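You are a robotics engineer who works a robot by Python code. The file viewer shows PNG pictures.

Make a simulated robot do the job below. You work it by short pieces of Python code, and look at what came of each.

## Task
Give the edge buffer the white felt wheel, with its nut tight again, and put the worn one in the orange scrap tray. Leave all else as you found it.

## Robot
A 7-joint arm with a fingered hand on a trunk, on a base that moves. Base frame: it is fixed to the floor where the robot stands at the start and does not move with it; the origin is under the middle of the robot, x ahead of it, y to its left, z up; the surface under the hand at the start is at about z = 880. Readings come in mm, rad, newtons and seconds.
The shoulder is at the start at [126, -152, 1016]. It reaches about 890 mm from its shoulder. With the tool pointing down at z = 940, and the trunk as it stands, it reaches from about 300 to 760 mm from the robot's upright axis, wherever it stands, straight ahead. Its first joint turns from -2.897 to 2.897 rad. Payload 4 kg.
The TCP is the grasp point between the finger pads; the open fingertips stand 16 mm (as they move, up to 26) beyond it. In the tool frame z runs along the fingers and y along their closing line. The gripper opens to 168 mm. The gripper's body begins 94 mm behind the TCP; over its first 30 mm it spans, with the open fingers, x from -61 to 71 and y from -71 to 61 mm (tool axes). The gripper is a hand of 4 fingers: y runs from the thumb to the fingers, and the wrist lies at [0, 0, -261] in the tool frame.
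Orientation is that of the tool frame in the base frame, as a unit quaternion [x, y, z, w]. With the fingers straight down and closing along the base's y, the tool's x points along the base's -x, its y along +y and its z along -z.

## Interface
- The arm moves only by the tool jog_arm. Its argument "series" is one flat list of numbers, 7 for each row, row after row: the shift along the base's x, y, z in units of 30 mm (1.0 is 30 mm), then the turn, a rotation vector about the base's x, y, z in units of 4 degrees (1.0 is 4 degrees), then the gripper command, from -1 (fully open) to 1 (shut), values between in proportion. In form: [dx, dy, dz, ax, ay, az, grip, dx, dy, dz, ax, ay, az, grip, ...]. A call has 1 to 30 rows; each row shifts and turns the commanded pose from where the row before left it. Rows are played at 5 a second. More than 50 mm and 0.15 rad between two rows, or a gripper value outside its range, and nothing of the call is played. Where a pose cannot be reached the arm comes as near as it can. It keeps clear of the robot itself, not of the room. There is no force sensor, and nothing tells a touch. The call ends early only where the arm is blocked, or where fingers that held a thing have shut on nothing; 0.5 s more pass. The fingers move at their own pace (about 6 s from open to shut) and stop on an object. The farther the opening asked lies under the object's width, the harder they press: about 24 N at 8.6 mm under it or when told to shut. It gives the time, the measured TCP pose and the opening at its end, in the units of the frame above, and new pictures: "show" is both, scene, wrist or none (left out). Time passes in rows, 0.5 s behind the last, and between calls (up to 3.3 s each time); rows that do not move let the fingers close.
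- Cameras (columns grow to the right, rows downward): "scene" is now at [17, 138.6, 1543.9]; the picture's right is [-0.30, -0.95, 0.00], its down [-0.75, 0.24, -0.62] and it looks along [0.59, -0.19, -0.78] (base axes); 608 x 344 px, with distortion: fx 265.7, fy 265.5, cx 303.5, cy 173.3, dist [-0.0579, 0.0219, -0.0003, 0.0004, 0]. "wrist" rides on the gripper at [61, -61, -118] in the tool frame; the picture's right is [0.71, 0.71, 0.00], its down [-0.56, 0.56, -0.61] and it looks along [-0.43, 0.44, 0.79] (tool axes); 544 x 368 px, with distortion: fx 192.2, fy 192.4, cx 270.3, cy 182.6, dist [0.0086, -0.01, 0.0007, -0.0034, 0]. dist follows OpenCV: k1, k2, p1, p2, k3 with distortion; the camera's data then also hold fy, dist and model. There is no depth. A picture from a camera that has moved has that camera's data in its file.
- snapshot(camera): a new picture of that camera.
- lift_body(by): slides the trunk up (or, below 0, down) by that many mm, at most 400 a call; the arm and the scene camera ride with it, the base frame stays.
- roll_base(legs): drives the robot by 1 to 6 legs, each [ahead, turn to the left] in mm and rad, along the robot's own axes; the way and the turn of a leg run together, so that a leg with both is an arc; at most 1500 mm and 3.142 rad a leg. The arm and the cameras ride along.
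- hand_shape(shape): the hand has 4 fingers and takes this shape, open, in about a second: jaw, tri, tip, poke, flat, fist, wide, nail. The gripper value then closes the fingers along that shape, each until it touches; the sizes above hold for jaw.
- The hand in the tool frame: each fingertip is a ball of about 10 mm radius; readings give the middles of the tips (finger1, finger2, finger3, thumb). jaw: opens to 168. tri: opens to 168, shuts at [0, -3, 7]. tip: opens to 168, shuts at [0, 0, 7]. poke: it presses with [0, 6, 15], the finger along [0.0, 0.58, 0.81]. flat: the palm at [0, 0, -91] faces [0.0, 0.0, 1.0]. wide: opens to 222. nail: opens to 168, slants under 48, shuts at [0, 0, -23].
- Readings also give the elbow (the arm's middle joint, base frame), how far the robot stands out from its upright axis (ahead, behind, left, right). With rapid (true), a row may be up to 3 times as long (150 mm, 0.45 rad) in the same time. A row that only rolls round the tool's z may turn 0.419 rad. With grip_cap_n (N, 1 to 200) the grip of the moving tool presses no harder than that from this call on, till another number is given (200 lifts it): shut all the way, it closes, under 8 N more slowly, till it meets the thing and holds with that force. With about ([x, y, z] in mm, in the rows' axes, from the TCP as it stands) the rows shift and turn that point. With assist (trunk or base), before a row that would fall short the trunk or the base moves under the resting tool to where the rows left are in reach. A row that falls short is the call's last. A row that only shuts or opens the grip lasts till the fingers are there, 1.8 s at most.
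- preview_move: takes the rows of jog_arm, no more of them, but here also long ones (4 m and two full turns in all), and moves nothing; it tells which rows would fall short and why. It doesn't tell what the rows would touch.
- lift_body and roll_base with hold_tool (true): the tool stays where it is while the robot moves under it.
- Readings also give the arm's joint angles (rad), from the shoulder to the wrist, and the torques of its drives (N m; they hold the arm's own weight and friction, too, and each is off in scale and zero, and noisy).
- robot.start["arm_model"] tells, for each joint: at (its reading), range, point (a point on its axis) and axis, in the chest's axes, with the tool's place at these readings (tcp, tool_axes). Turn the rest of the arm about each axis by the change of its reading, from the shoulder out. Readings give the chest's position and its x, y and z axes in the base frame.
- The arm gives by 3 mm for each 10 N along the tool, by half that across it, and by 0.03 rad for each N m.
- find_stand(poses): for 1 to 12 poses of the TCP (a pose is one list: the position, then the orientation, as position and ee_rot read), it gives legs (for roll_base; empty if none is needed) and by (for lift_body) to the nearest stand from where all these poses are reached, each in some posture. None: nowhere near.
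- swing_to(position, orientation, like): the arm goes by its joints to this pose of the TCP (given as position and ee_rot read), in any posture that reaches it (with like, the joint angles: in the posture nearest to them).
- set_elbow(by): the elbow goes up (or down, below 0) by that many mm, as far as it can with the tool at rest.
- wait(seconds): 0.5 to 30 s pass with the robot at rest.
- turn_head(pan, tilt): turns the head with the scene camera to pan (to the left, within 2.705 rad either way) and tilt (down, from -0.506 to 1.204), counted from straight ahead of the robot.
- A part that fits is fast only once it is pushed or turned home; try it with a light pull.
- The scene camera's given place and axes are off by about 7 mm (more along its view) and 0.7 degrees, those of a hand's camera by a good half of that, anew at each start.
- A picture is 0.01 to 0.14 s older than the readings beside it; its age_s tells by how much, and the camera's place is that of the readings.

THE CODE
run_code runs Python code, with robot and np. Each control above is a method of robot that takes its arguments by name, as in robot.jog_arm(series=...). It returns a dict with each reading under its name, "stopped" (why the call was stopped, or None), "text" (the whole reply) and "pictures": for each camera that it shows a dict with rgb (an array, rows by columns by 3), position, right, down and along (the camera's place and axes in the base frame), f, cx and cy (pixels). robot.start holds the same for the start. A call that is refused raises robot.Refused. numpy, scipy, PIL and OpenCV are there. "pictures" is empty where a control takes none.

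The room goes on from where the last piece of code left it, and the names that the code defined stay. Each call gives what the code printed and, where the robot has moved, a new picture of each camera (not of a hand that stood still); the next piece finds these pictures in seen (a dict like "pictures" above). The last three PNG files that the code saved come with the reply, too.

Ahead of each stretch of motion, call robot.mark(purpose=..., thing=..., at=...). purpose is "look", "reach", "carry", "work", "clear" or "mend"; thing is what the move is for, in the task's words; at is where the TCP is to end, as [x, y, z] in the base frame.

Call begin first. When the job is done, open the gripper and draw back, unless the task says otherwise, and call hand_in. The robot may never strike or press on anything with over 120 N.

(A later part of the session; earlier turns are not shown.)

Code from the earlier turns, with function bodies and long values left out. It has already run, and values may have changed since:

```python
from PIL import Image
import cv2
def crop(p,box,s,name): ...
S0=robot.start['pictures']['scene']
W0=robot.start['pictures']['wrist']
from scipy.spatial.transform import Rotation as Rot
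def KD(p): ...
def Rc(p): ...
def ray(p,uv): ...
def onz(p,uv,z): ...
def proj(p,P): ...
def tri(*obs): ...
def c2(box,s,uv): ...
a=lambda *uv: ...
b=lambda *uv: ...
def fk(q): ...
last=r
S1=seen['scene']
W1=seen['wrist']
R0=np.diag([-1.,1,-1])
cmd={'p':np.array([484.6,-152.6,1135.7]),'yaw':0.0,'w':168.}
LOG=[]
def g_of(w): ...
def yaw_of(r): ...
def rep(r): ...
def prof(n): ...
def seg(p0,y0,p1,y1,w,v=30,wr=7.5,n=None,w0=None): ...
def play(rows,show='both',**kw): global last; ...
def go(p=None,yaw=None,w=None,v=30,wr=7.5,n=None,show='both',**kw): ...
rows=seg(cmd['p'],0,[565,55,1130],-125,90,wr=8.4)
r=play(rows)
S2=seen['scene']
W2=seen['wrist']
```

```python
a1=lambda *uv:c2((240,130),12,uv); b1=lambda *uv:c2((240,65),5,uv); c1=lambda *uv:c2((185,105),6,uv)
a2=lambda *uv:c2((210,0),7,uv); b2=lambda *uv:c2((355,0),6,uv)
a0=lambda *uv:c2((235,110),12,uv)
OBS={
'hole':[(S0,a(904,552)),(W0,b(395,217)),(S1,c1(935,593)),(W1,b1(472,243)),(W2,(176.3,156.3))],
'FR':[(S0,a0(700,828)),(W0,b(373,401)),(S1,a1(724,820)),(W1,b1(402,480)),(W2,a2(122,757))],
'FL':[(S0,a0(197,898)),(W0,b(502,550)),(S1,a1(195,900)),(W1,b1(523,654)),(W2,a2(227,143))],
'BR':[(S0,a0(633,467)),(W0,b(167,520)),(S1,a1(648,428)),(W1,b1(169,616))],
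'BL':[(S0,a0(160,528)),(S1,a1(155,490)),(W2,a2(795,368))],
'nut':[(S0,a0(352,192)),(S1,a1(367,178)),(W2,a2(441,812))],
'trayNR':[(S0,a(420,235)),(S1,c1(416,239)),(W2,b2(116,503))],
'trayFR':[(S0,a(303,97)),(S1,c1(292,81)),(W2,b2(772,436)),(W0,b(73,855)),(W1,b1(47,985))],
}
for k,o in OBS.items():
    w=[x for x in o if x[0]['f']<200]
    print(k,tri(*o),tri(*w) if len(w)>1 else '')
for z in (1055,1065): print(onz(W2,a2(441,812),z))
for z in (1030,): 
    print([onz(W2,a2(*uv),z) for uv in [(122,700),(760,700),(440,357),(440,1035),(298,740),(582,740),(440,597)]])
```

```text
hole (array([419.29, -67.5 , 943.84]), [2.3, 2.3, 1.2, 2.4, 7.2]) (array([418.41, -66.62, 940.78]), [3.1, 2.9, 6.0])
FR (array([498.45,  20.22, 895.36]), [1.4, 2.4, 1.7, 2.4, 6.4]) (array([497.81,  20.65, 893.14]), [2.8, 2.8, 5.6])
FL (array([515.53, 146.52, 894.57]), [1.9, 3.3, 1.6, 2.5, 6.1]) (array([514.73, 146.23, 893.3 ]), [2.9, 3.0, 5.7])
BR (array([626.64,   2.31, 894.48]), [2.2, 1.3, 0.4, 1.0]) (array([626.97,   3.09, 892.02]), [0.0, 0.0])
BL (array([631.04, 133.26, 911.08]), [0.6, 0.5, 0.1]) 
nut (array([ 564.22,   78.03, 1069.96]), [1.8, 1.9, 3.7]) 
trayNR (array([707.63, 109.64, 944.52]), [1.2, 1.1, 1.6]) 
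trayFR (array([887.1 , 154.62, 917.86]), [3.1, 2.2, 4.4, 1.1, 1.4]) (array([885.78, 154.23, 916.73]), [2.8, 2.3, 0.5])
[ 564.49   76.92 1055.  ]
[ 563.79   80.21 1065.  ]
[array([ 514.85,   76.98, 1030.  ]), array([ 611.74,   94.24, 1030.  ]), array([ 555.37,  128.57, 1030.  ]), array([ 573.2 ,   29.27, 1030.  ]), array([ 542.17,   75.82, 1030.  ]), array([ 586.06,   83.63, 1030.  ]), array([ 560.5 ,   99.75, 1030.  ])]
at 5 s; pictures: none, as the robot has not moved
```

```python
from scipy.optimize import least_squares
CAL={'w':np.zeros(6),'s':np.zeros(6)}
def adj(p,e,n=None):
    R=Rc(p); pos=np.array(p['position'],float)+R@e[:3]; R=R@Rot.from_rotvec(np.radians(e[3:])).as_matrix()
    if n is not None: pos=pos+n[:3]; R=Rot.from_rotvec(np.radians(n[3:])).as_matrix()@R
    q=dict(p); q.update(position=pos,right=R[:,0],down=R[:,1],along=R[:,2]); return q
def cal(p): return adj(p,CAL['w' if p['f']<200 else 's'])
def BA(OBS,sig=0.4):
    keys=list(OBS); pics=[]
    for o in OBS.values():
        for p,_ in o:
            if not any(p is q for q in pics): pics.append(p)
    ix=lambda p:[i for i,q in enumerate(pics) if q is p][0]
    x0=np.concatenate([np.zeros(12+6*len(pics))]+[tri(*OBS[k])[0] for k in keys])
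    n0=12+6*len(pics)
    def f(x):
        cams=[adj(p,x[:6] if p['f']<200 else x[6:12],x[12+6*i:18+6*i]) for i,p in enumerate(pics)]
        res=[x[:3]/2.5,x[3:6]/0.3,x[6:9]/5,x[9:12]/0.5,(x[12:n0].reshape(-1,6)/[.6,.6,.6,.1,.1,.1]).ravel()]
        for j,k in enumerate(keys):
            for p,uv in OBS[k]: res.append((proj(cams[ix(p)],x[n0+3*j:n0+3*j+3])[0]-uv)/(sig*(3 if k.startswith('tray') else 1)))
        return np.concatenate(res)
    s=least_squares(f,x0,loss='soft_l1',f_scale=2); x=s.x
    sd=np.sqrt(np.diag(np.linalg.inv(s.jac.T@s.jac)))
    CAL['w']=x[:6];CAL['s']=x[6:12]
    print('cost',s.cost,'w',x[:6],sd[:6],'s',x[6:12])
    out={}
    for j,k in enumerate(keys): out[k]=x[n0+3*j:n0+3*j+3]; print(k,out[k],sd[n0+3*j:n0+3*j+3])
    return out
PT=BA(OBS)
print('centre of screws',(PT['FR']+PT['FL']+PT['BR']+PT['BL'])/4,(PT['FL']+PT['BR'])/2)
```

```text
cost 5.959330658367975 w [ 3.62  0.98 -0.76  0.09  0.19 -0.22] [1.78 2.1  2.08 0.19 0.24 0.26] s [-3.1   4.99  2.56 -0.02  0.1  -0.03]
hole [417.55 -65.04 941.14] [1.26 1.05 3.9 ]
FR [496.74  23.12 892.72] [1.   1.22 4.36]
FL [513.04 149.41 892.52] [1.28 1.97 4.49]
BR [621.93   5.77 894.19] [1.73 1.34 4.91]
BL [638.83 134.41 894.92] [1.89 1.86 5.43]
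nut [ 568.31   78.65 1059.76] [1.23 1.33 3.76]
trayNR [722.99 110.71 923.13] [5.99 2.27 9.83]
trayFR [883.74 158.1  918.39] [6.06 2.78 6.45]
centre of screws [567.63  78.18 893.59] [567.48  77.59 893.36]
at 5 s; pictures: none, as the robot has not moved
```

```python
rows=seg(cmd['p'],cmd['yaw'],[568,78,1088],-245,66,wr=8.4)
print(len(rows),robot.preview_move(series=[float(x) for row in rows for x in row])['text'])
robot.mark(purpose="reach",thing="the edge buffer's nut",at=[568,78,1052])
r=play(rows)
S3=r['pictures']['scene'];W3=r['pictures']['wrist']
crop(W3,(195,0,345,190),6,'a.png')
```

```text
16 every row is in reach
fingertips at the last pose, as now bent (base frame): [[592.0, 29.0, 1081.0], [520.0, 55.0, 1081.0], [546.0, 127.0, 1081.0], [618.0, 101.0, 1081.0]]
t 8.5 stop None pos [568.6, 78.2, 1086.3] cmd [ 568.   78. 1088.] yaw -245.1 / -245.0 tilt [0.32 0.07] w 66.3
  q [0.918, -1.66, 0.473, 1.101, 1.225, 1.573, 2.22] tau [0.18, -0.45, -10.0, -4.94, 0.1, -0.05, -0.1]
  tips [[42.3, -0.1, 7.8], [0.5, 42.1, 7.1], [-41.5, 0.0, 5.8], [0.1, -42.3, 6.5]] trunk [-579.0, 11.0]
at 8 s; pictures: scene, wrist, a.png
```

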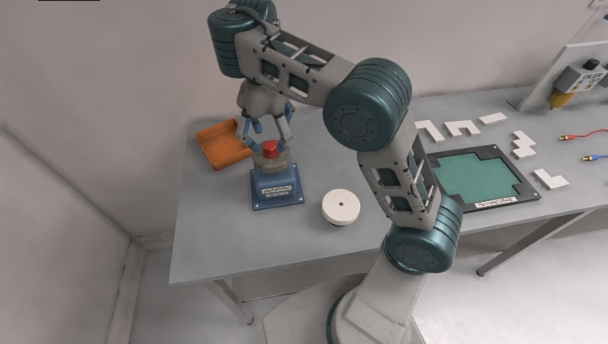

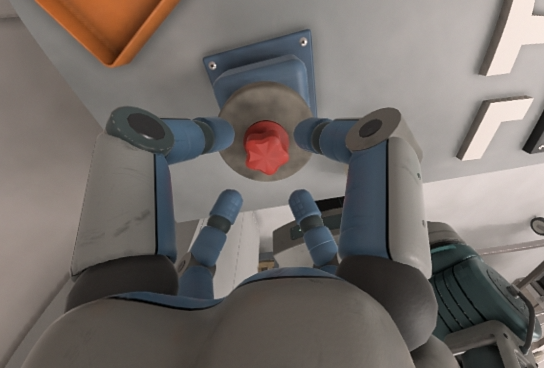

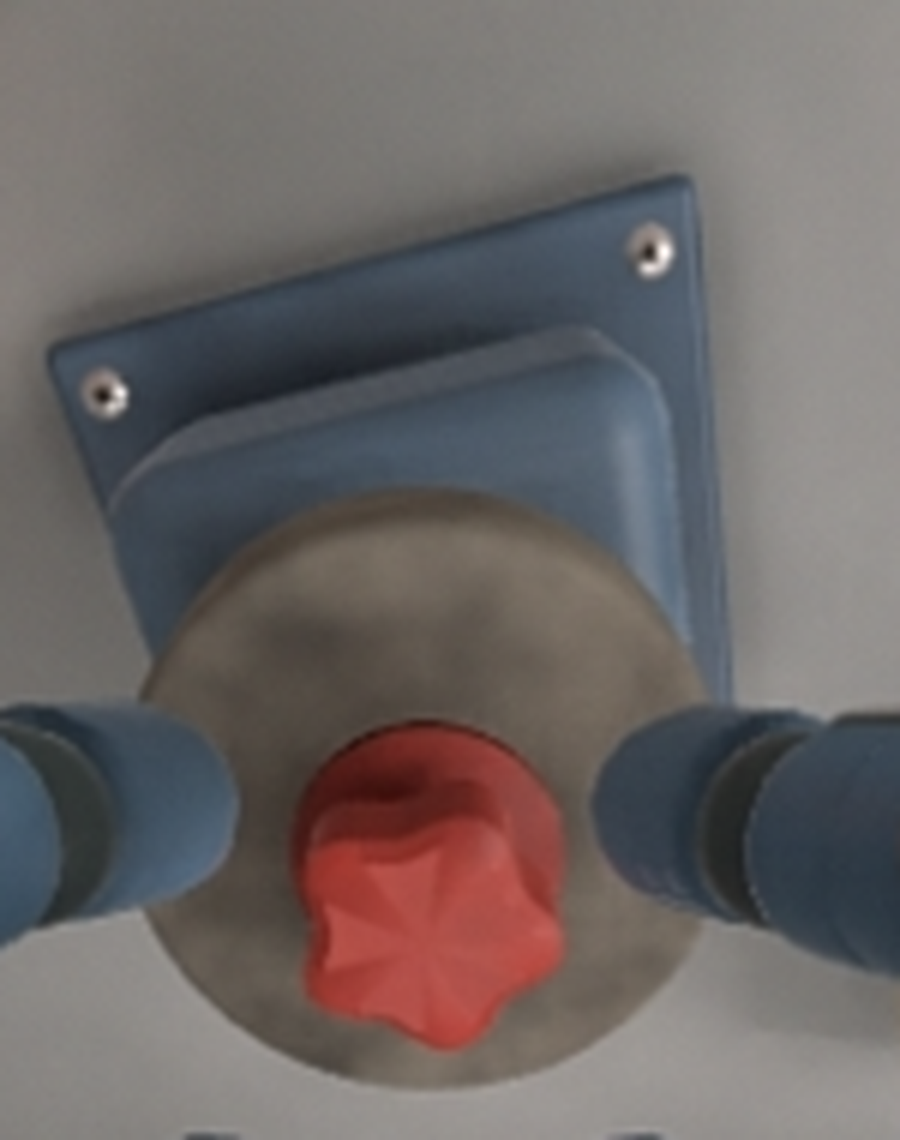

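```python
a3=lambda *uv:c2((195,0),6,uv)
OBS['nut'].append((W3,a3(428,952)))
OBS['BL'].append((W3,a3(104,394)))
OBS['BR'].append((W3,a3(650,251)))
OBS['trayNR'].append((W3,(111,68)))
PT=BA(OBS)
print('centre of screws',(PT['FR']+PT['FL']+PT['BR']+PT['BL'])/4)
N=PT['nut']
for W,aa,L in [(W3,a3,[(310,858),(495,826),(562,950),(448,1050),(306,992)]),(W2,a2,[(437,655),(581,765),(528,925),(358,925),(303,768)])]:
    for uv in L:
        d=onz(cal(W),aa(*uv),N[2]-2)-N; print(round(np.hypot(*d[:2]),1),round(np.degrees(np.arctan2(d[1],d[0]))),end=' | ')
    print()
def circ(P):
    P=np.array(P)[:,:2];A=np.c_[2*P,np.ones(len(P))];s=np.linalg.lstsq(A,(P**2).sum(1),rcond=None)[0]
    r=np.sqrt(s[2]+s[:2]@s[:2]);return s[:2],round(r,2),round(np.std(np.linalg.norm(P-s[:2],axis=1)),2)
for z in (1015,1020,1025,1030,1035):
    print(z,'wheel',circ([onz(cal(W2),a2(*uv),z) for uv in [(122,700),(760,700),(440,357),(440,1035),(215,455),(668,450),(225,945),(650,950)]]),
      'flange',circ([onz(cal(W3),a3(*uv),z) for uv in [(293,845),(330,765),(425,724),(520,758),(566,845)]]))
def overlay(p,box,s,name,circles=(),pts=()):
    im=np.array(Image.fromarray(p['rgb']).crop(box).resize(((box[2]-box[0])*s,(box[3]-box[1])*s),Image.LANCZOS))
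    q=cal(p); t=np.linspace(0,2*np.pi,61)[:-1]
    to=lambda uv:(uv-[box[0],box[1]]+.5)*s-.5
    for c,rad in circles:
        for u in to(proj(q,np.array(c)+np.c_[rad*np.cos(t),rad*np.sin(t),0*t])): cv2.circle(im,(int(round(u[0])),int(round(u[1]))),1,(0,255,0),-1)
    for P in pts:
        u=to(proj(q,P))[0]; cv2.drawMarker(im,(int(round(u[0])),int(round(u[1]))),(255,255,0),cv2.MARKER_CROSS,12,1)
    Image.fromarray(im).save(name)
C=[([N[0],N[1],z],rad) for z,rad in [(1026,50),(1002,50),(1026,22),(N[2]-2,20)]]
overlay(S1,(240,130,310,215),12,'a.png',C); overlay(W0,(255,205,335,275),12,'b.png',C); overlay(W3,(195,50,345,200),6,'c.png',C)
```

```text
cost 150.4180377716038 w [ 3.97  0.68 -0.4   0.01  0.14 -0.  ] [0.9  1.7  1.99 0.16 0.15 0.2 ] s [-3.75  3.36  1.34 -0.09  0.09  0.02]
hole [417.98 -64.4  941.24] [0.79 0.8  3.1 ]
FR [497.46  23.61 892.89] [0.73 0.77 3.37]
FL [514.16 149.79 892.74] [0.9  1.06 3.49]
BR [624.     7.05 892.39] [0.89 0.77 3.53]
BL [640.64 134.03 893.03] [1.06 1.08 3.86]
nut [ 568.55   79.02 1060.95] [0.61 0.67 2.76]
trayNR [ 656.16  124.06 1054.64] [1.24 1.4  3.85]
trayFR [885.09 157.42 918.53] [5.27 2.18 5.63]
centre of screws [569.07  78.62 892.76]
21.3 30 | 20.8 -47 | 19.7 -113 | 19.3 168 | 20.3 94 | 
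20.1 102 | 20.3 27 | 21.7 -43 | 21.2 -115 | 19.8 174 | 
1015 wheel (array([570.01,  75.3 ]), np.float64(53.71), np.float64(0.37)) flange (array([560.9 ,  82.11]), np.float64(24.61), np.float64(0.12))
1020 wheel (array([569.69,  76.7 ]), np.float64(52.57), np.float64(0.36)) flange (array([563.2 ,  81.19]), np.float64(23.96), np.float64(0.12))
1025 wheel (array([569.37,  78.11]), np.float64(51.42), np.float64(0.36)) flange (array([565.51,  80.27]), np.float64(23.32), np.float64(0.11))
1030 wheel (array([569.04,  79.51]), np.float64(50.28), np.float64(0.35)) flange (array([567.82,  79.34]), np.float64(22.68), np.float64(0.11))
1035 wheel (array([568.72,  80.91]), np.float64(49.13), np.float64(0.34)) flange (array([570.12,  78.42]), np.float64(22.03), np.float64(0.11))
at 8 s; pictures: a.png, b.png, c.png
```

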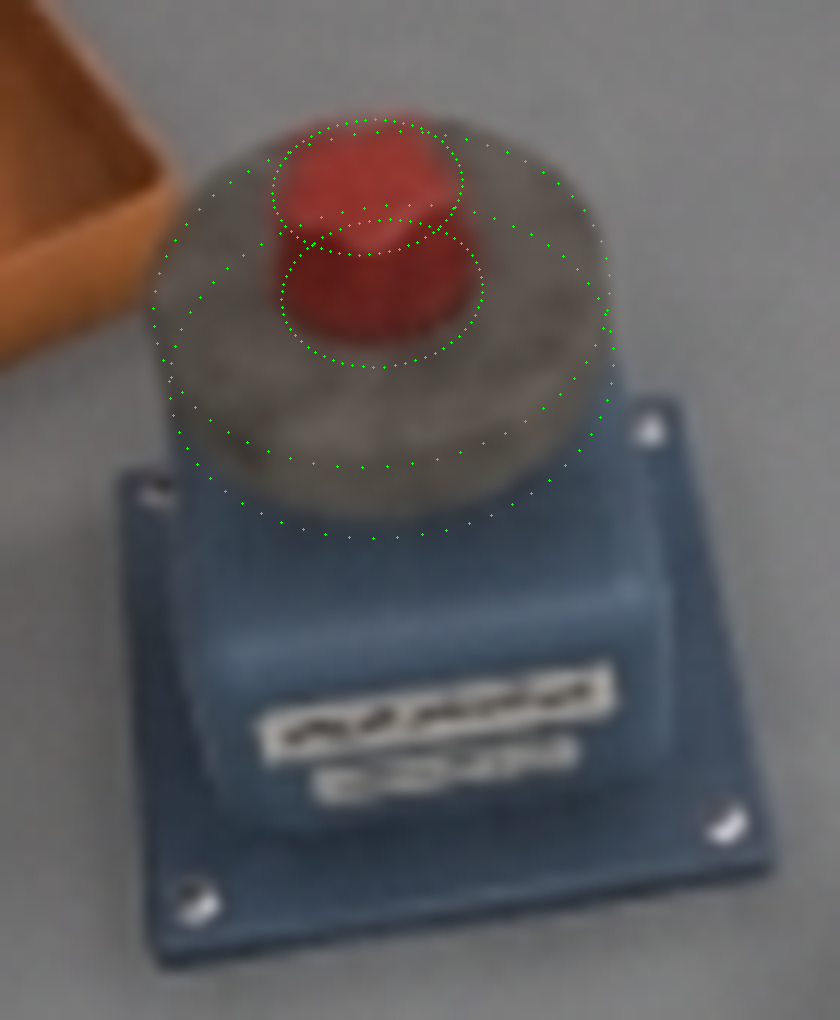

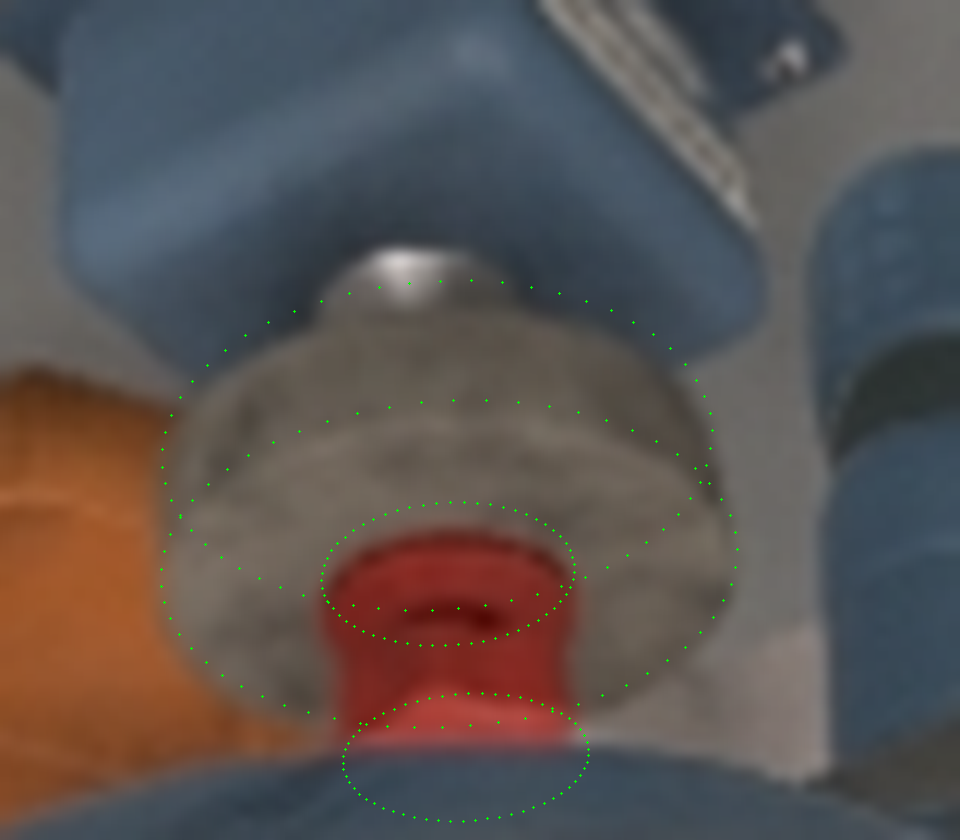

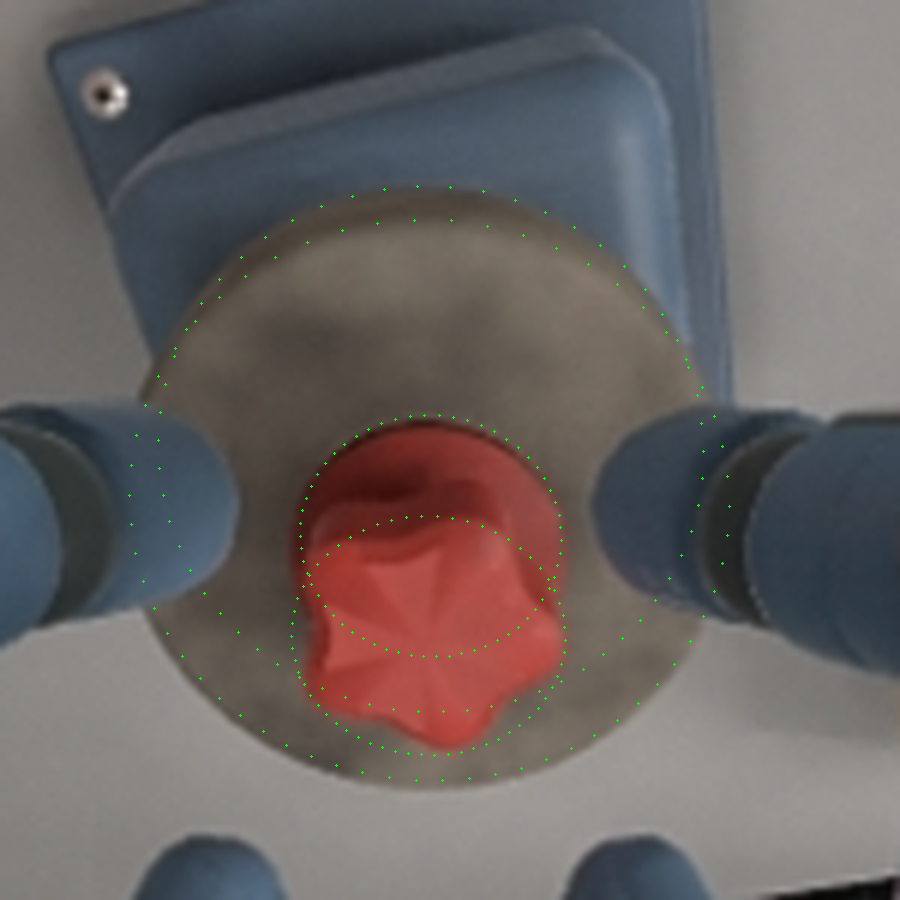

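```python
OBS['trayNR'].pop(); print(onz(cal(W3),(111,68),920))
OBS['trayFR'].append((W3,(111,68)))
PT=BA(OBS)
def tipov(r,box,s,name,cam='wrist',p=None):
    p=p or r['pictures'][cam]; q=cal(p)
    im=np.array(Image.fromarray(p['rgb']).crop(box).resize(((box[2]-box[0])*s,(box[3]-box[1])*s),Image.LANCZOS))
    R=Rot.from_quat(r['ee_rot']).as_matrix()
    for t in r['fingertips']:
        P=np.array(r['position'])+R@t; d=P-q['position']; d/=np.linalg.norm(d)
        e1=np.cross(d,[0,0,1]);e1/=np.linalg.norm(e1);e2=np.cross(d,e1); th=np.linspace(0,6.28,40)
        for u in proj(q,np.vstack([P,P+9.5*(np.outer(np.cos(th),e1)+np.outer(np.sin(th),e2))])):
            u=(u-box[:2]+.5)*s-.5; cv2.circle(im,(int(round(u[0])),int(round(u[1]))),1,(0,255,0),-1)
    Image.fromarray(im).save(name)
tipov(r,(170,100,360,250),6,'a.png'); tipov(LOG[0][1],(170,90,360,250),6,'b.png')
for _,rr in LOG:
    R=Rot.from_quat(rr['ee_rot']).as_matrix(); print(R.T@(rr['pictures']['wrist']['position']-np.array(rr['position'])))
```

```text
[682.78 248.84 920.  ]
cost 390.8757872133326 w [ 3.17 -1.05 -3.73 -0.4   0.26 -0.11] [0.93 1.89 2.48 0.19 0.15 0.2 ] s [-2.38  5.68  5.58  0.05 -0.04  0.01]
hole [417.37 -64.34 941.7 ] [0.83 0.82 3.52]
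FR [497.02  24.13 894.17] [0.76 0.78 3.81]
FL [513.33 150.24 894.95] [0.94 1.1  3.95]
BR [624.97   7.66 893.05] [0.93 0.78 3.98]
BL [641.26 135.04 891.99] [1.13 1.11 4.27]
nut [ 568.25   79.76 1059.12] [0.62 0.69 3.13]
trayNR [724.91 111.35 921.81] [5.78 1.93 9.4 ]
trayFR [ 669.14  140.66 1072.23] [2.18 1.54 4.07]
[  61.45  -60.31 -119.28]
[  59.51  -62.05 -119.32]
at 8 s; pictures: a.png, b.png
```

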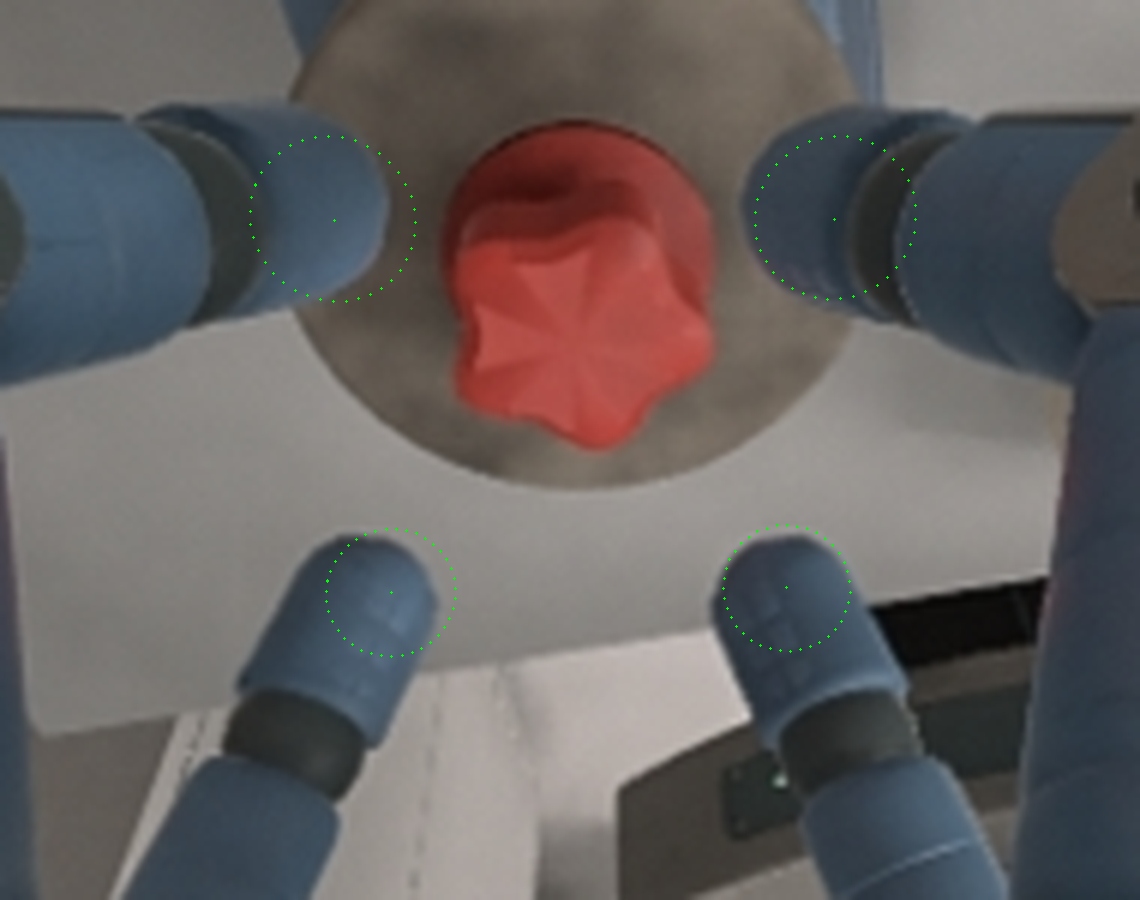

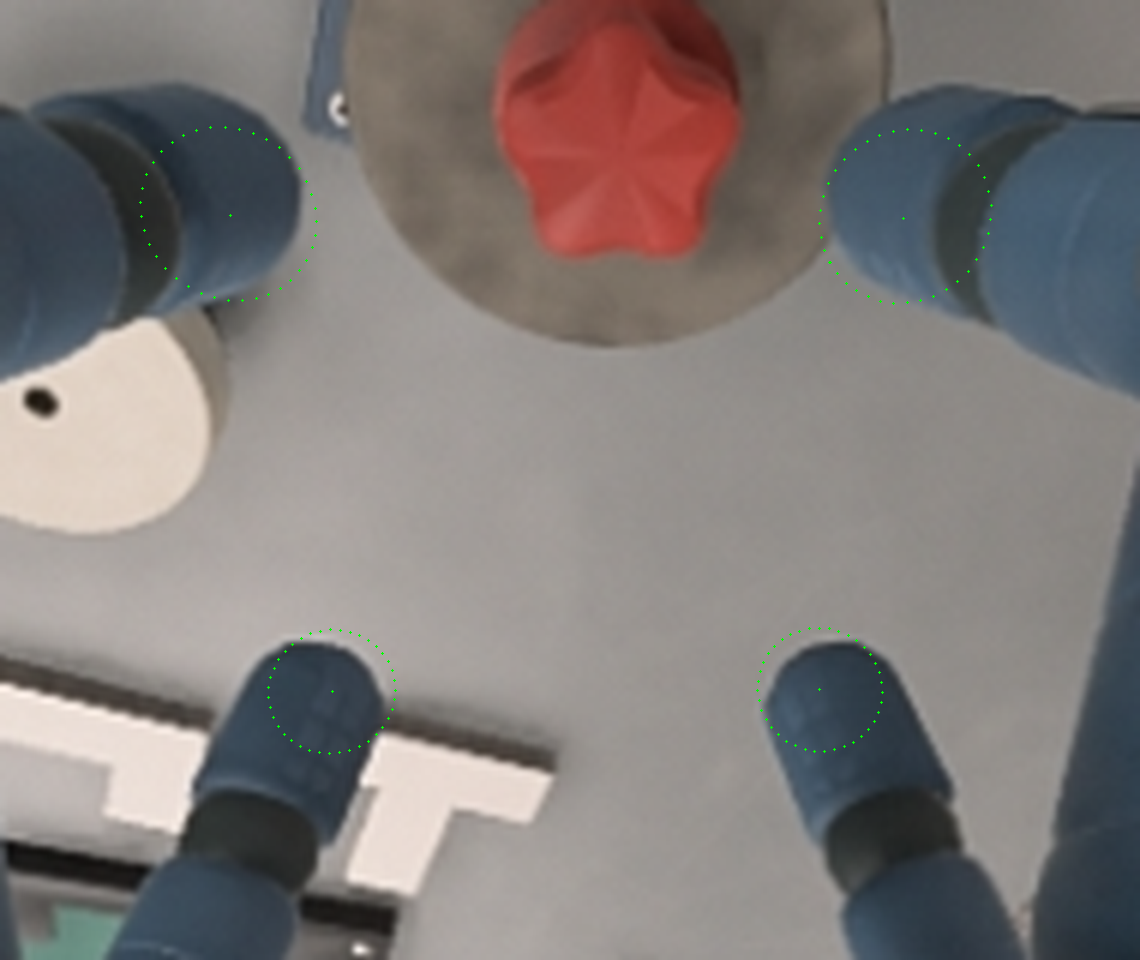

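```python
OBS['trayFR'].pop()
OBS['trayNL']=[(W3,(111,68)),(S0,a(180,350)),(S1,c1(160,356))]
PT=BA(OBS)
print('centre of screws',(PT['FR']+PT['FL']+PT['BR']+PT['BL'])/4)
# wrist camera in the tool frame
ms=[];Rs=[]
for rr in [robot.start]+[x[1] for x in LOG]:
    R=Rot.from_quat(rr['ee_rot']).as_matrix(); Rs.append(R.T@Rc(rr['pictures']['wrist']))
RCT=Rot.from_matrix(Rs).mean().as_matrix(); print(np.round(RCT,4).tolist())
PCT=np.array([61,-61,-118.])
def toolcam(p):
    q=dict(p); q.update(position=PCT,right=RCT[:,0],down=RCT[:,1],along=RCT[:,2]); return q
def tipov(r,box,s,name):
    p=r['pictures']['wrist']; q=cal(toolcam(p))
    im=np.array(Image.fromarray(p['rgb']).crop(box).resize(((box[2]-box[0])*s,(box[3]-box[1])*s),Image.LANCZOS))
    for t in r['fingertips']:
        P=np.array(t); d=P-q['position']; d/=np.linalg.norm(d)
        e1=np.cross(d,[0,0,1]);e1/=np.linalg.norm(e1);e2=np.cross(d,e1); th=np.linspace(0,6.28,40)
        for u in proj(q,np.vstack([P,P+9*(np.outer(np.cos(th),e1)+np.outer(np.sin(th),e2))])):
            u=(u-box[:2]+.5)*s-.5; cv2.circle(im,(int(round(u[0])),int(round(u[1]))),1,(0,255,0),-1)
    Image.fromarray(im).save(name)
tipov(r,(170,100,360,250),6,'a.png')
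print(onz(cal(toolcam(W3)),a3(428,952),1087.3-PT['nut'][2]))
```

```text
cost 8.895785921006135 w [ 3.43  0.62 -0.84  0.06  0.21 -0.  ] [0.89 1.7  2.02 0.16 0.15 0.19] s [-3.53  3.66  2.74 -0.14  0.07  0.01]
hole [417.66 -64.39 940.18] [0.79 0.8  3.11]
FR [497.23  23.78 891.73] [0.73 0.76 3.39]
FL [513.85 150.23 891.69] [0.9  1.06 3.5 ]
BR [624.42   7.11 890.77] [0.89 0.76 3.54]
BL [641.02 134.68 891.25] [1.07 1.07 3.86]
nut [ 568.28   79.39 1060.24] [0.6  0.66 2.77]
trayNR [724.94 110.83 920.95] [5.71 1.9  9.15]
trayFR [886.65 158.24 916.67] [5.34 2.2  5.67]
trayNL [683.62 252.81 914.84] [2.02 2.96 5.03]
centre of screws [569.13  78.95 891.36]
[[0.7069, -0.558, -0.4347], [0.7074, 0.5577, 0.4344], [-0.0, -0.6145, 0.7889]]
[-0.05  0.3  27.06]
at 8 s; pictures: a.png
```

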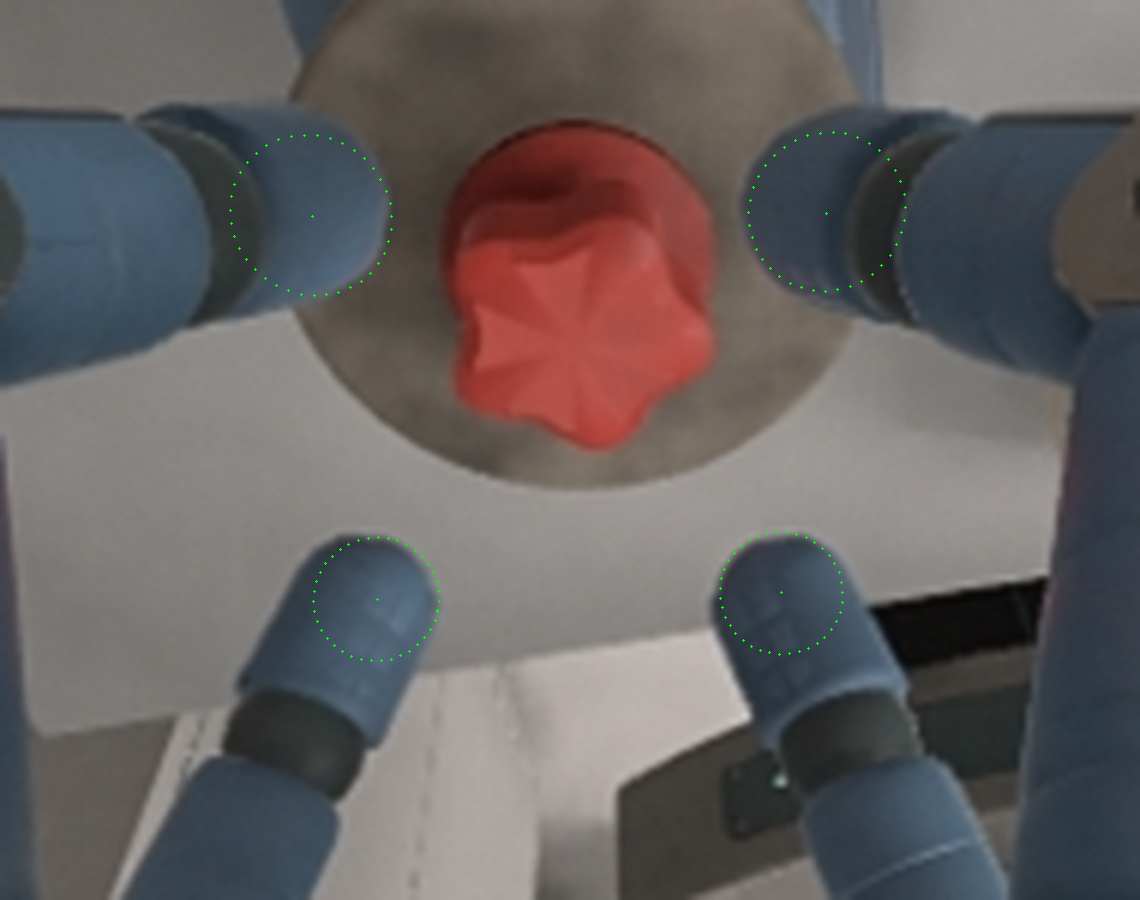

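```python
robot.mark(purpose="reach",thing="the edge buffer's nut",at=[568,78.5,1055.5])
rows=seg(cmd['p'],cmd['yaw'],[568,78.5,1055.5],-277.5,56,v=10,wr=8.4)
rows+=[[0,0,0,0,0,0,g_of(20)]]
r=play(rows)
crop(r['pictures']['wrist'],(185,90,355,250),6,'a.png')
```

```text
t 11.6 stop None pos [568.8, 78.8, 1053.1] cmd [ 568.    78.5 1055.5] yaw -277.4 / -277.5 tilt [ 0.24 -0.1 ] w 37.6
  q [1.14, -1.868, 0.674, 0.899, 1.292, 1.574, 2.707] tau [-0.44, 1.01, -13.91, -6.38, -0.19, -0.95, -0.01]
  tips [[25.6, 0.0, 6.1], [0.2, 24.4, 6.0], [-25.4, 0.0, 5.8], [0.4, -26.7, 4.3]] trunk [-579.0, 11.0]
at 12 s; pictures: scene, wrist, a.png
```

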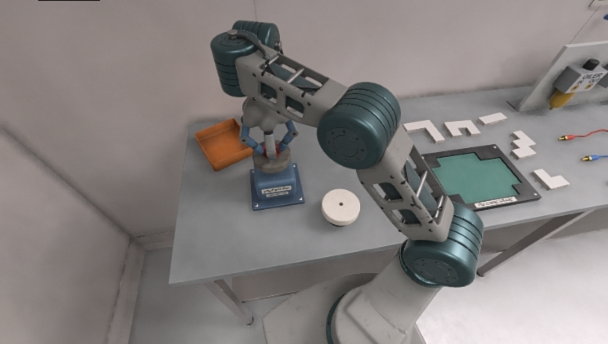

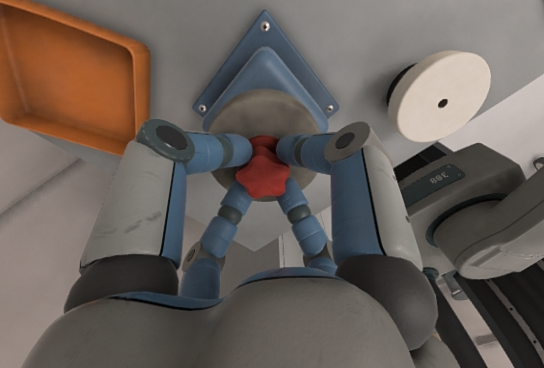

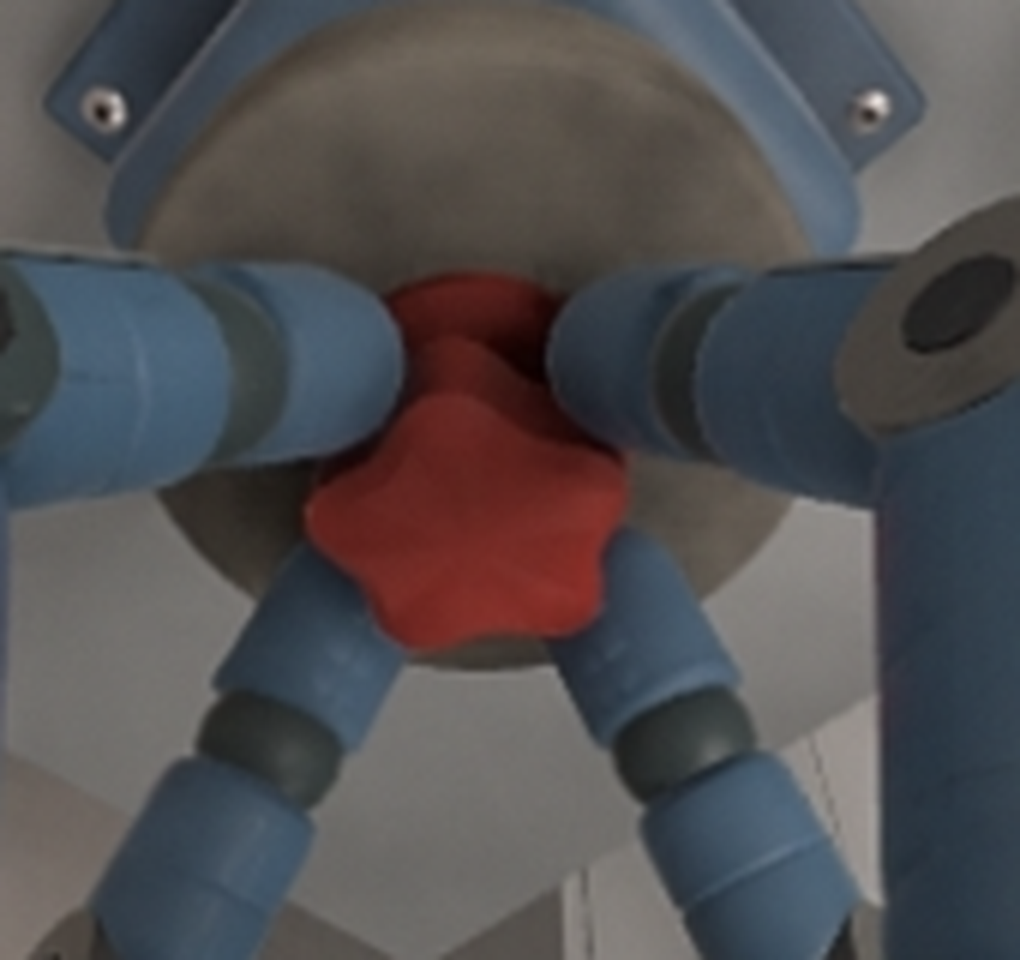

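```python
W4=r['pictures']['wrist'];R4=r
robot.mark(purpose="work",thing="the edge buffer's nut",at=[568,78.5,1055.5])
r=go(yaw=-232.5,w=0,wr=10)
W5=r['pictures']['wrist']
crop(W5,(185,90,355,250),6,'a.png')
```

```text
t 13.2 stop None pos [568.0, 77.5, 1053.3] cmd [ 568.    78.5 1055.5] yaw -232.6 / -232.5 tilt [0.15 0.05] w 37.5
  q [1.251, -1.944, 0.67, 0.906, 0.977, 1.571, 2.204] tau [-2.11, -0.83, -14.72, -8.11, -0.44, -0.9, -0.17]
  tips [[25.6, 0.0, 6.1], [0.2, 24.4, 6.0], [-25.4, 0.0, 5.8], [0.4, -26.7, 4.3]] trunk [-579.0, 11.0]
at 13 s; pictures: scene, wrist, a.png
```

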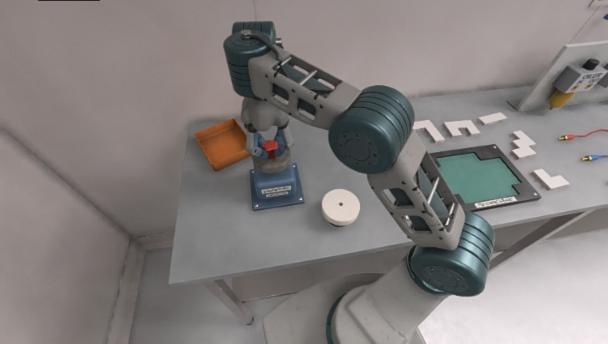

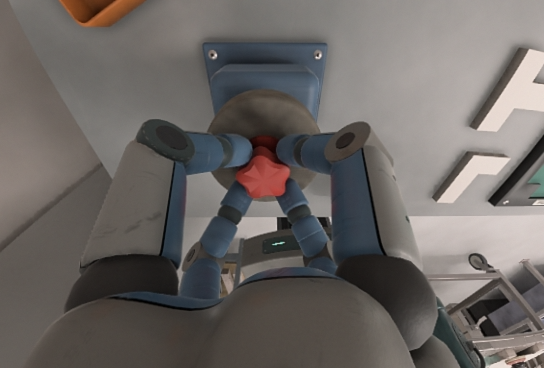

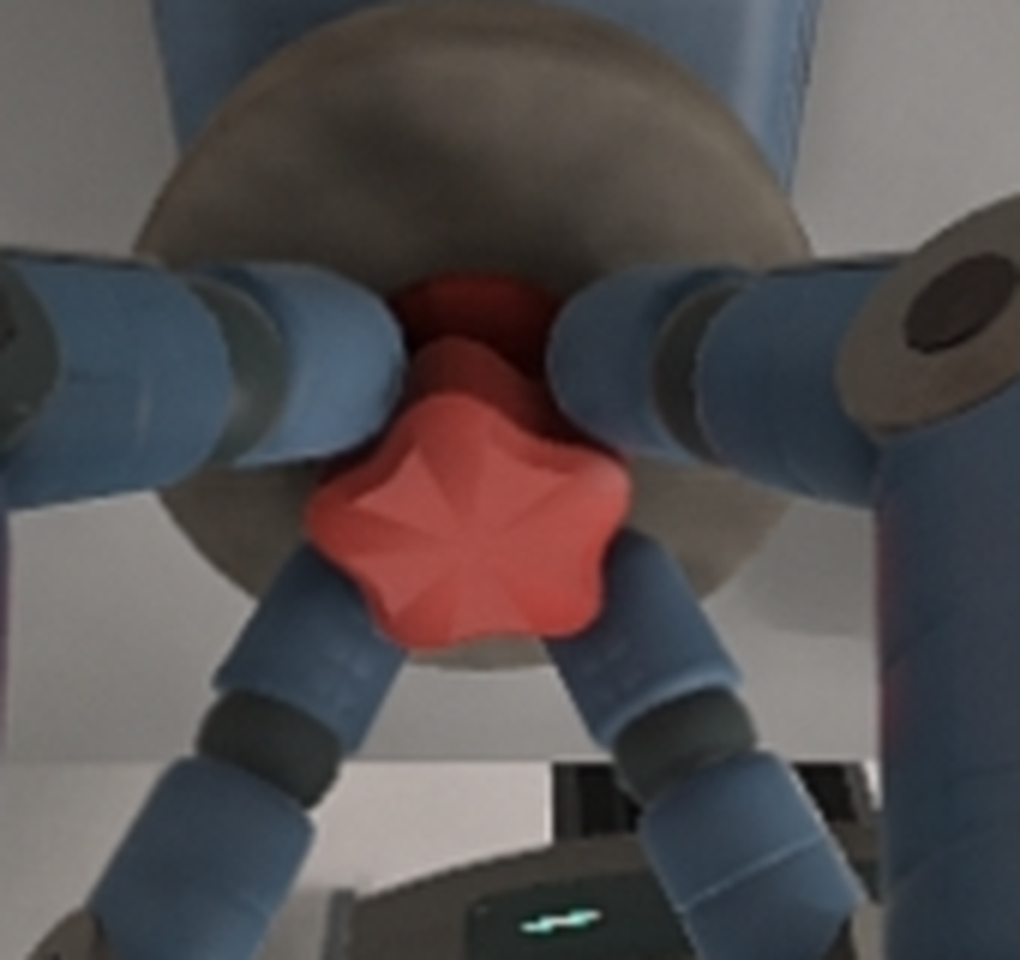

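```python
rows=seg(cmd['p'],cmd['yaw'],cmd['p'],-82.5,0,wr=15)
print(robot.preview_move(series=[float(x) for row in rows for x in row])['text'])
r=play(rows)
W6=r['pictures']['wrist']; print(W4['position'],W5['position'],W6['position'])
crop(W6,(185,90,355,250),6,'a.png')
def fkr(r):
    p,R,_=fk(r['joint angles']); return p+np.array([75,0,1095.7])
for c,rr in LOG: print(c['p'],fkr(rr),rr['position'])
```

```text
every row is in reach
fingertips at the last pose, as now bent (base frame): [[565.0, 104.0, 1048.0], [593.0, 82.0, 1048.0], [572.0, 54.0, 1048.0], [543.0, 75.0, 1049.0]]
t 16.1 stop None pos [570.6, 78.6, 1053.7] cmd [ 568.    78.5 1055.5] yaw -82.6 / -82.5 tilt [-0.32 -0.02] w 37.6
  q [1.26, -1.817, 0.517, 1.15, 0.031, 1.471, 0.398] tau [-2.04, -1.13, -12.75, -6.23, -0.22, 0.78, -0.07]
  tips [[25.2, -0.2, 5.6], [-1.1, 23.0, 4.8], [-25.4, 0.0, 5.8], [0.4, -26.7, 4.3]] trunk [-579.0, 11.0]
[ 620.5   10.4 1170.7] [ 654.3   66.  1171.4] [ 500.1  131.2 1172.8]
[ 565.   55. 1130.] [ 565.74   55.11 1129.38] [565.2, 56.2, 1129.5]
[ 568.   78. 1088.] [ 568.74   78.42 1087.36] [568.6, 78.2, 1086.3]
[ 568.    78.5 1055.5] [ 567.67   77.57 1053.01] [568.8, 78.8, 1053.1]
[ 568.    78.5 1055.5] [ 567.89   77.87 1052.97] [568.0, 77.5, 1053.3]
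[ 568.    78.5 1055.5] [ 569.7    77.34 1053.57] [570.6, 78.6, 1053.7]
at 16 s; pictures: scene, wrist, a.png
```

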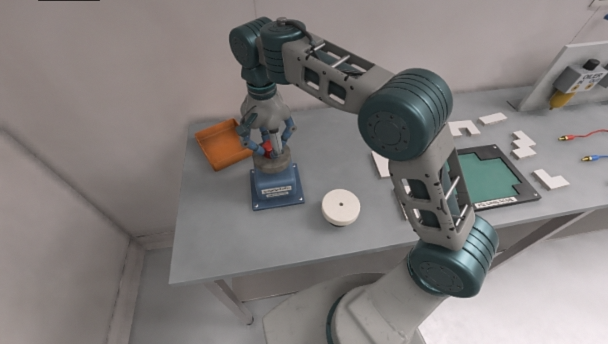

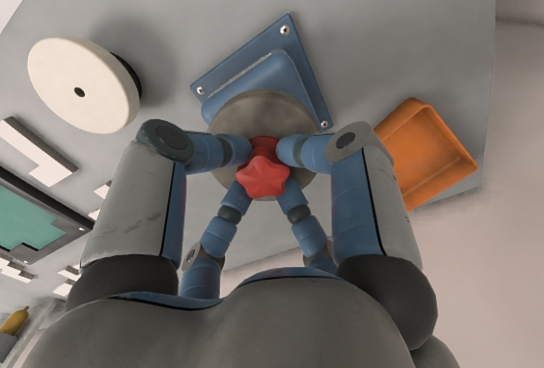

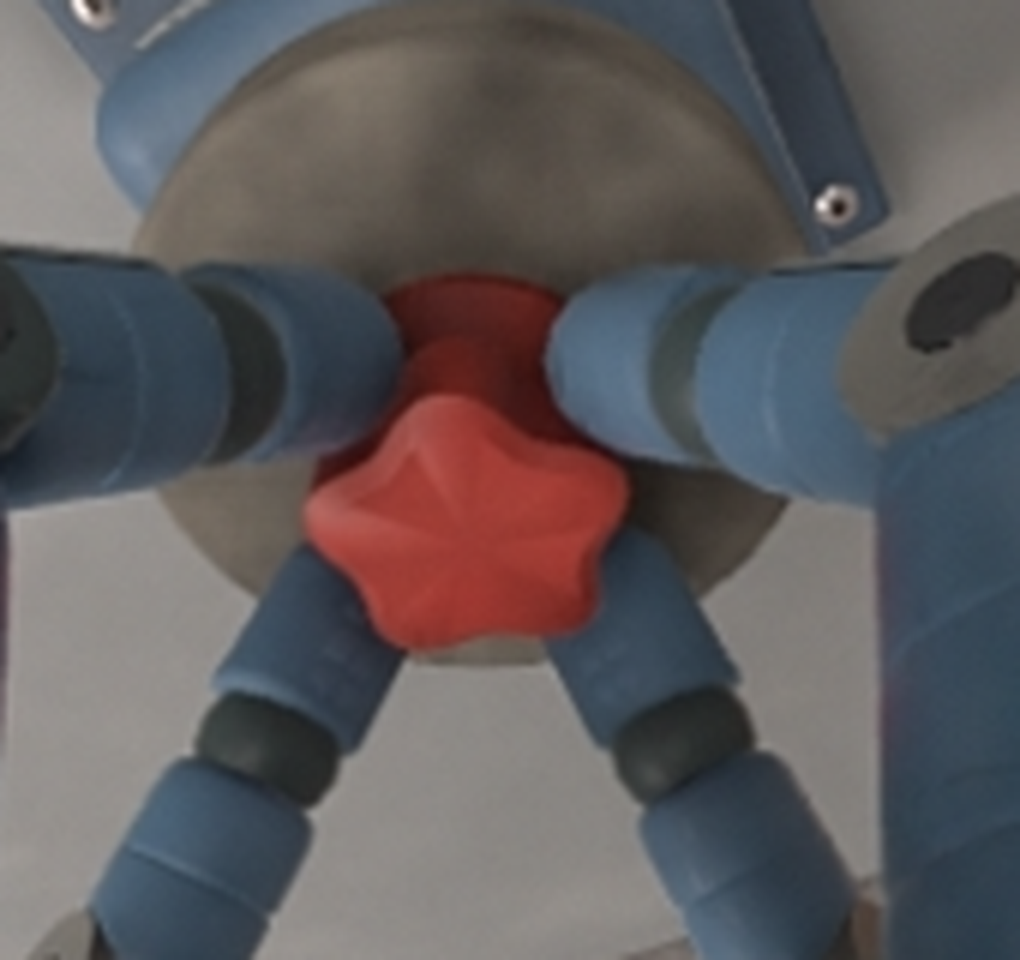

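```python
for Y in (100,130,160,190):
    rows=seg(cmd['p'],cmd['yaw'],cmd['p'],Y,0,wr=15)
    print(Y,robot.preview_move(series=[float(x) for row in rows for x in row])['text'][:200])
```

```text
100 every row is in reach
fingertips at the last pose, as now bent (base frame): [[573.0, 54.0, 1048.0], [546.0, 74.0, 1049.0], [564.0, 103.0, 1048.0], [594.0, 83.0, 1049.0]]
130 every row is in reach
fingertips at the last pose, as now bent (base frame): [[585.0, 59.0, 1048.0], [551.0, 64.0, 1049.0], [553.0, 98.0, 1048.0], [589.0, 95.0, 1049.0]]
160 every row is in reach
fingertips at the last pose, as now bent (base frame): [[592.0, 70.0, 1048.0], [561.0, 57.0, 1049.0], [545.0, 87.0, 1048.0], [578.0, 103.0, 1049.0]]
190 every row is in reach
fingertips at the last pose, as now bent (base frame): [[593.0, 83.0, 1048.0], [573.0, 56.0, 1049.0], [544.0, 74.0, 1048.0], [564.0, 104.0, 1049.0]]
at 16 s; pictures: scene, wrist
```

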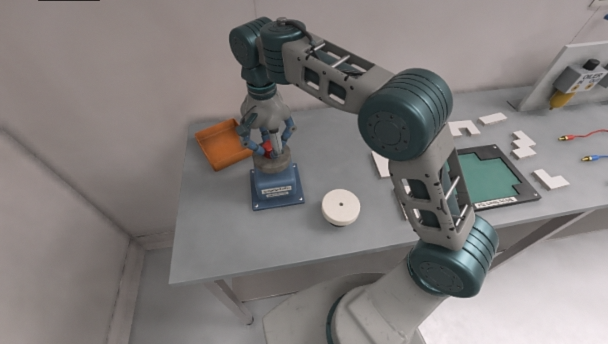

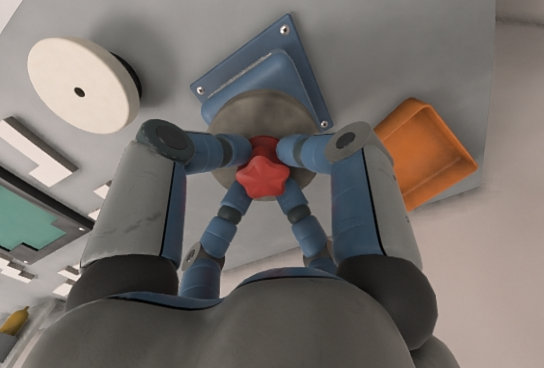

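```python
_rep=rep
def rep(r): _rep(r); print('  fk',fkr(r))
rows=seg(cmd['p'],cmd['yaw'],cmd['p'],172.5,0,wr=17)
rows[0][0]=0.4/30; rows[0][1]=-0.6/30; rows[0][2]=0.5/30
rows[-1][2]=3/30
print(rows[0],rows[-1])
r=play(rows)
W7=r['pictures']['wrist']
crop(W7,(185,90,355,250),6,'a.png')
```

```text
[0.013333333333333334, -0.02, 0.016666666666666666, 0, 0, np.float64(1.8389423076923077), 1.0] [np.float64(0.0), np.float64(0.0), 0.1, 0, 0, np.float64(1.8389423076923077), 1.0]
t 20.5 stop None pos [569.7, 74.7, 1054.5] cmd [ 568.4   77.9 1059. ] yaw 172.5 / 172.5 tilt [0.26 0.44] w 37.8
  q [1.173, -1.573, 0.66, 0.916, -1.152, 1.576, -3.028] tau [-2.29, -0.4, -16.3, -7.78, 0.19, -1.06, -0.18]
  tips [[27.0, 1.2, 5.3], [-0.6, 24.1, 4.9], [-25.8, -0.7, 6.3], [0.4, -26.7, 4.3]] trunk [-579.0, 11.0]
  fk [ 568.68   76.12 1054.92]
at 21 s; pictures: scene, wrist, a.png
```

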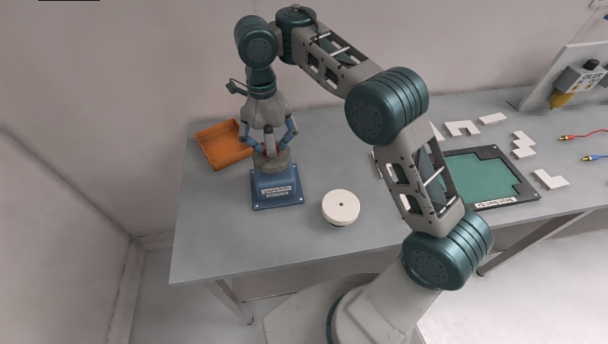

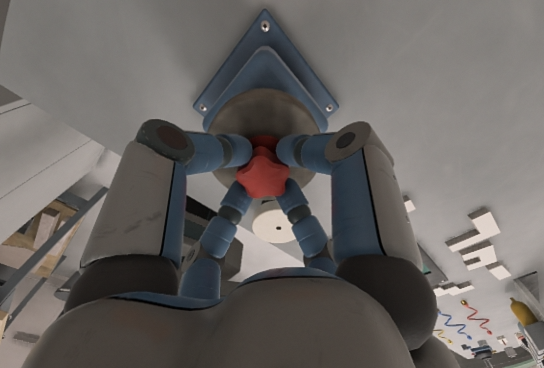

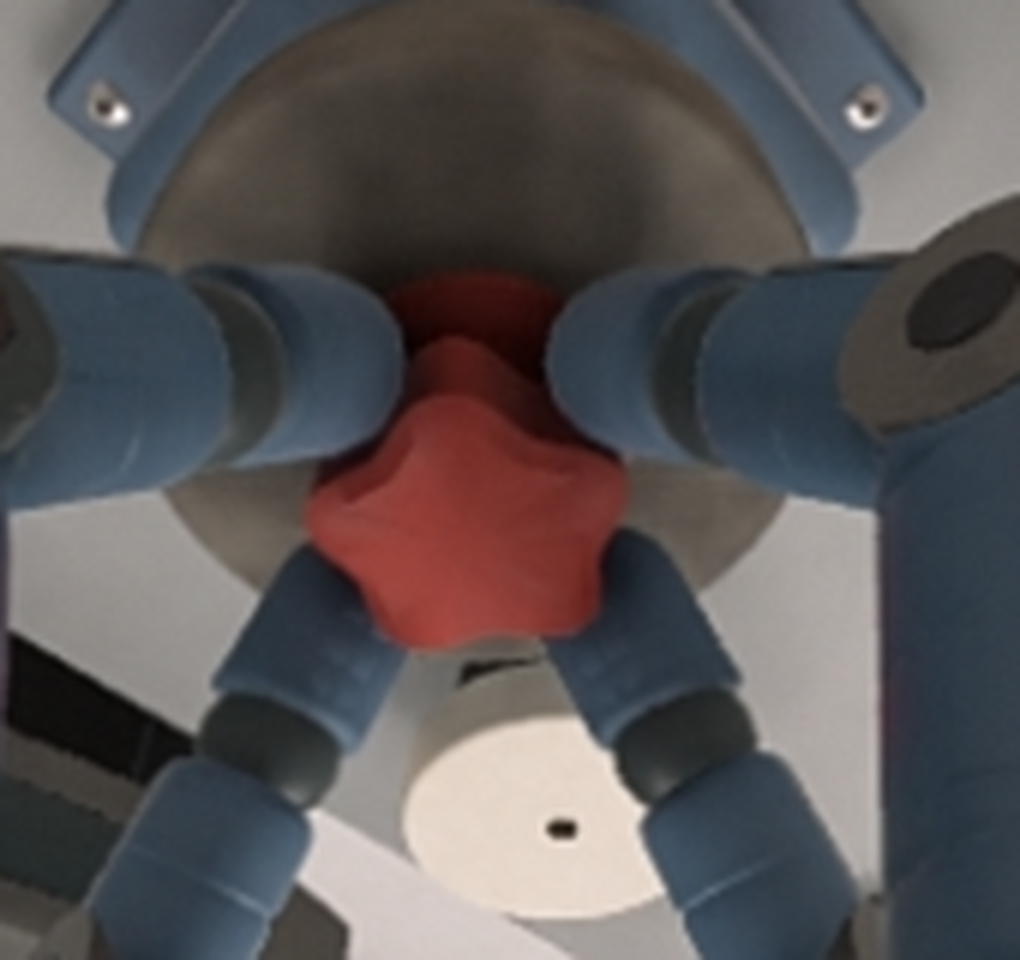

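```python
robot.mark(purpose="reach",thing="the edge buffer's nut",at=[568.4,77.9,1056.5])
rows=[[0,0,-2.5/30,0,0,0,g_of(54)],[0,0,0,0,0,0,g_of(54)]]
rows+=seg(cmd['p'],cmd['yaw'],cmd['p'],-259.5,54,wr=23)
print(len(rows))
r=play(rows)
W8=r['pictures']['wrist']
crop(W8,(185,90,355,250),6,'a.png')
```

```text
23
t 26.2 stop None pos [568.7, 77.6, 1055.5] cmd [ 568.4   77.9 1056.5] yaw -259.5 / -259.5 tilt [0. 0.] w 55.5
  q [1.26, -1.943, 0.663, 0.906, 0.93, 1.573, 2.712] tau [0.06, -0.42, -11.67, -5.26, 0.11, -0.07, -0.1]
  tips [[36.1, -0.4, 6.1], [0.3, 35.9, 6.9], [-35.5, -0.3, 5.5], [0.5, -35.9, 6.8]] trunk [-579.0, 11.0]
  fk [ 569.47   77.29 1056.08]
at 26 s; pictures: scene, wrist, a.png
```

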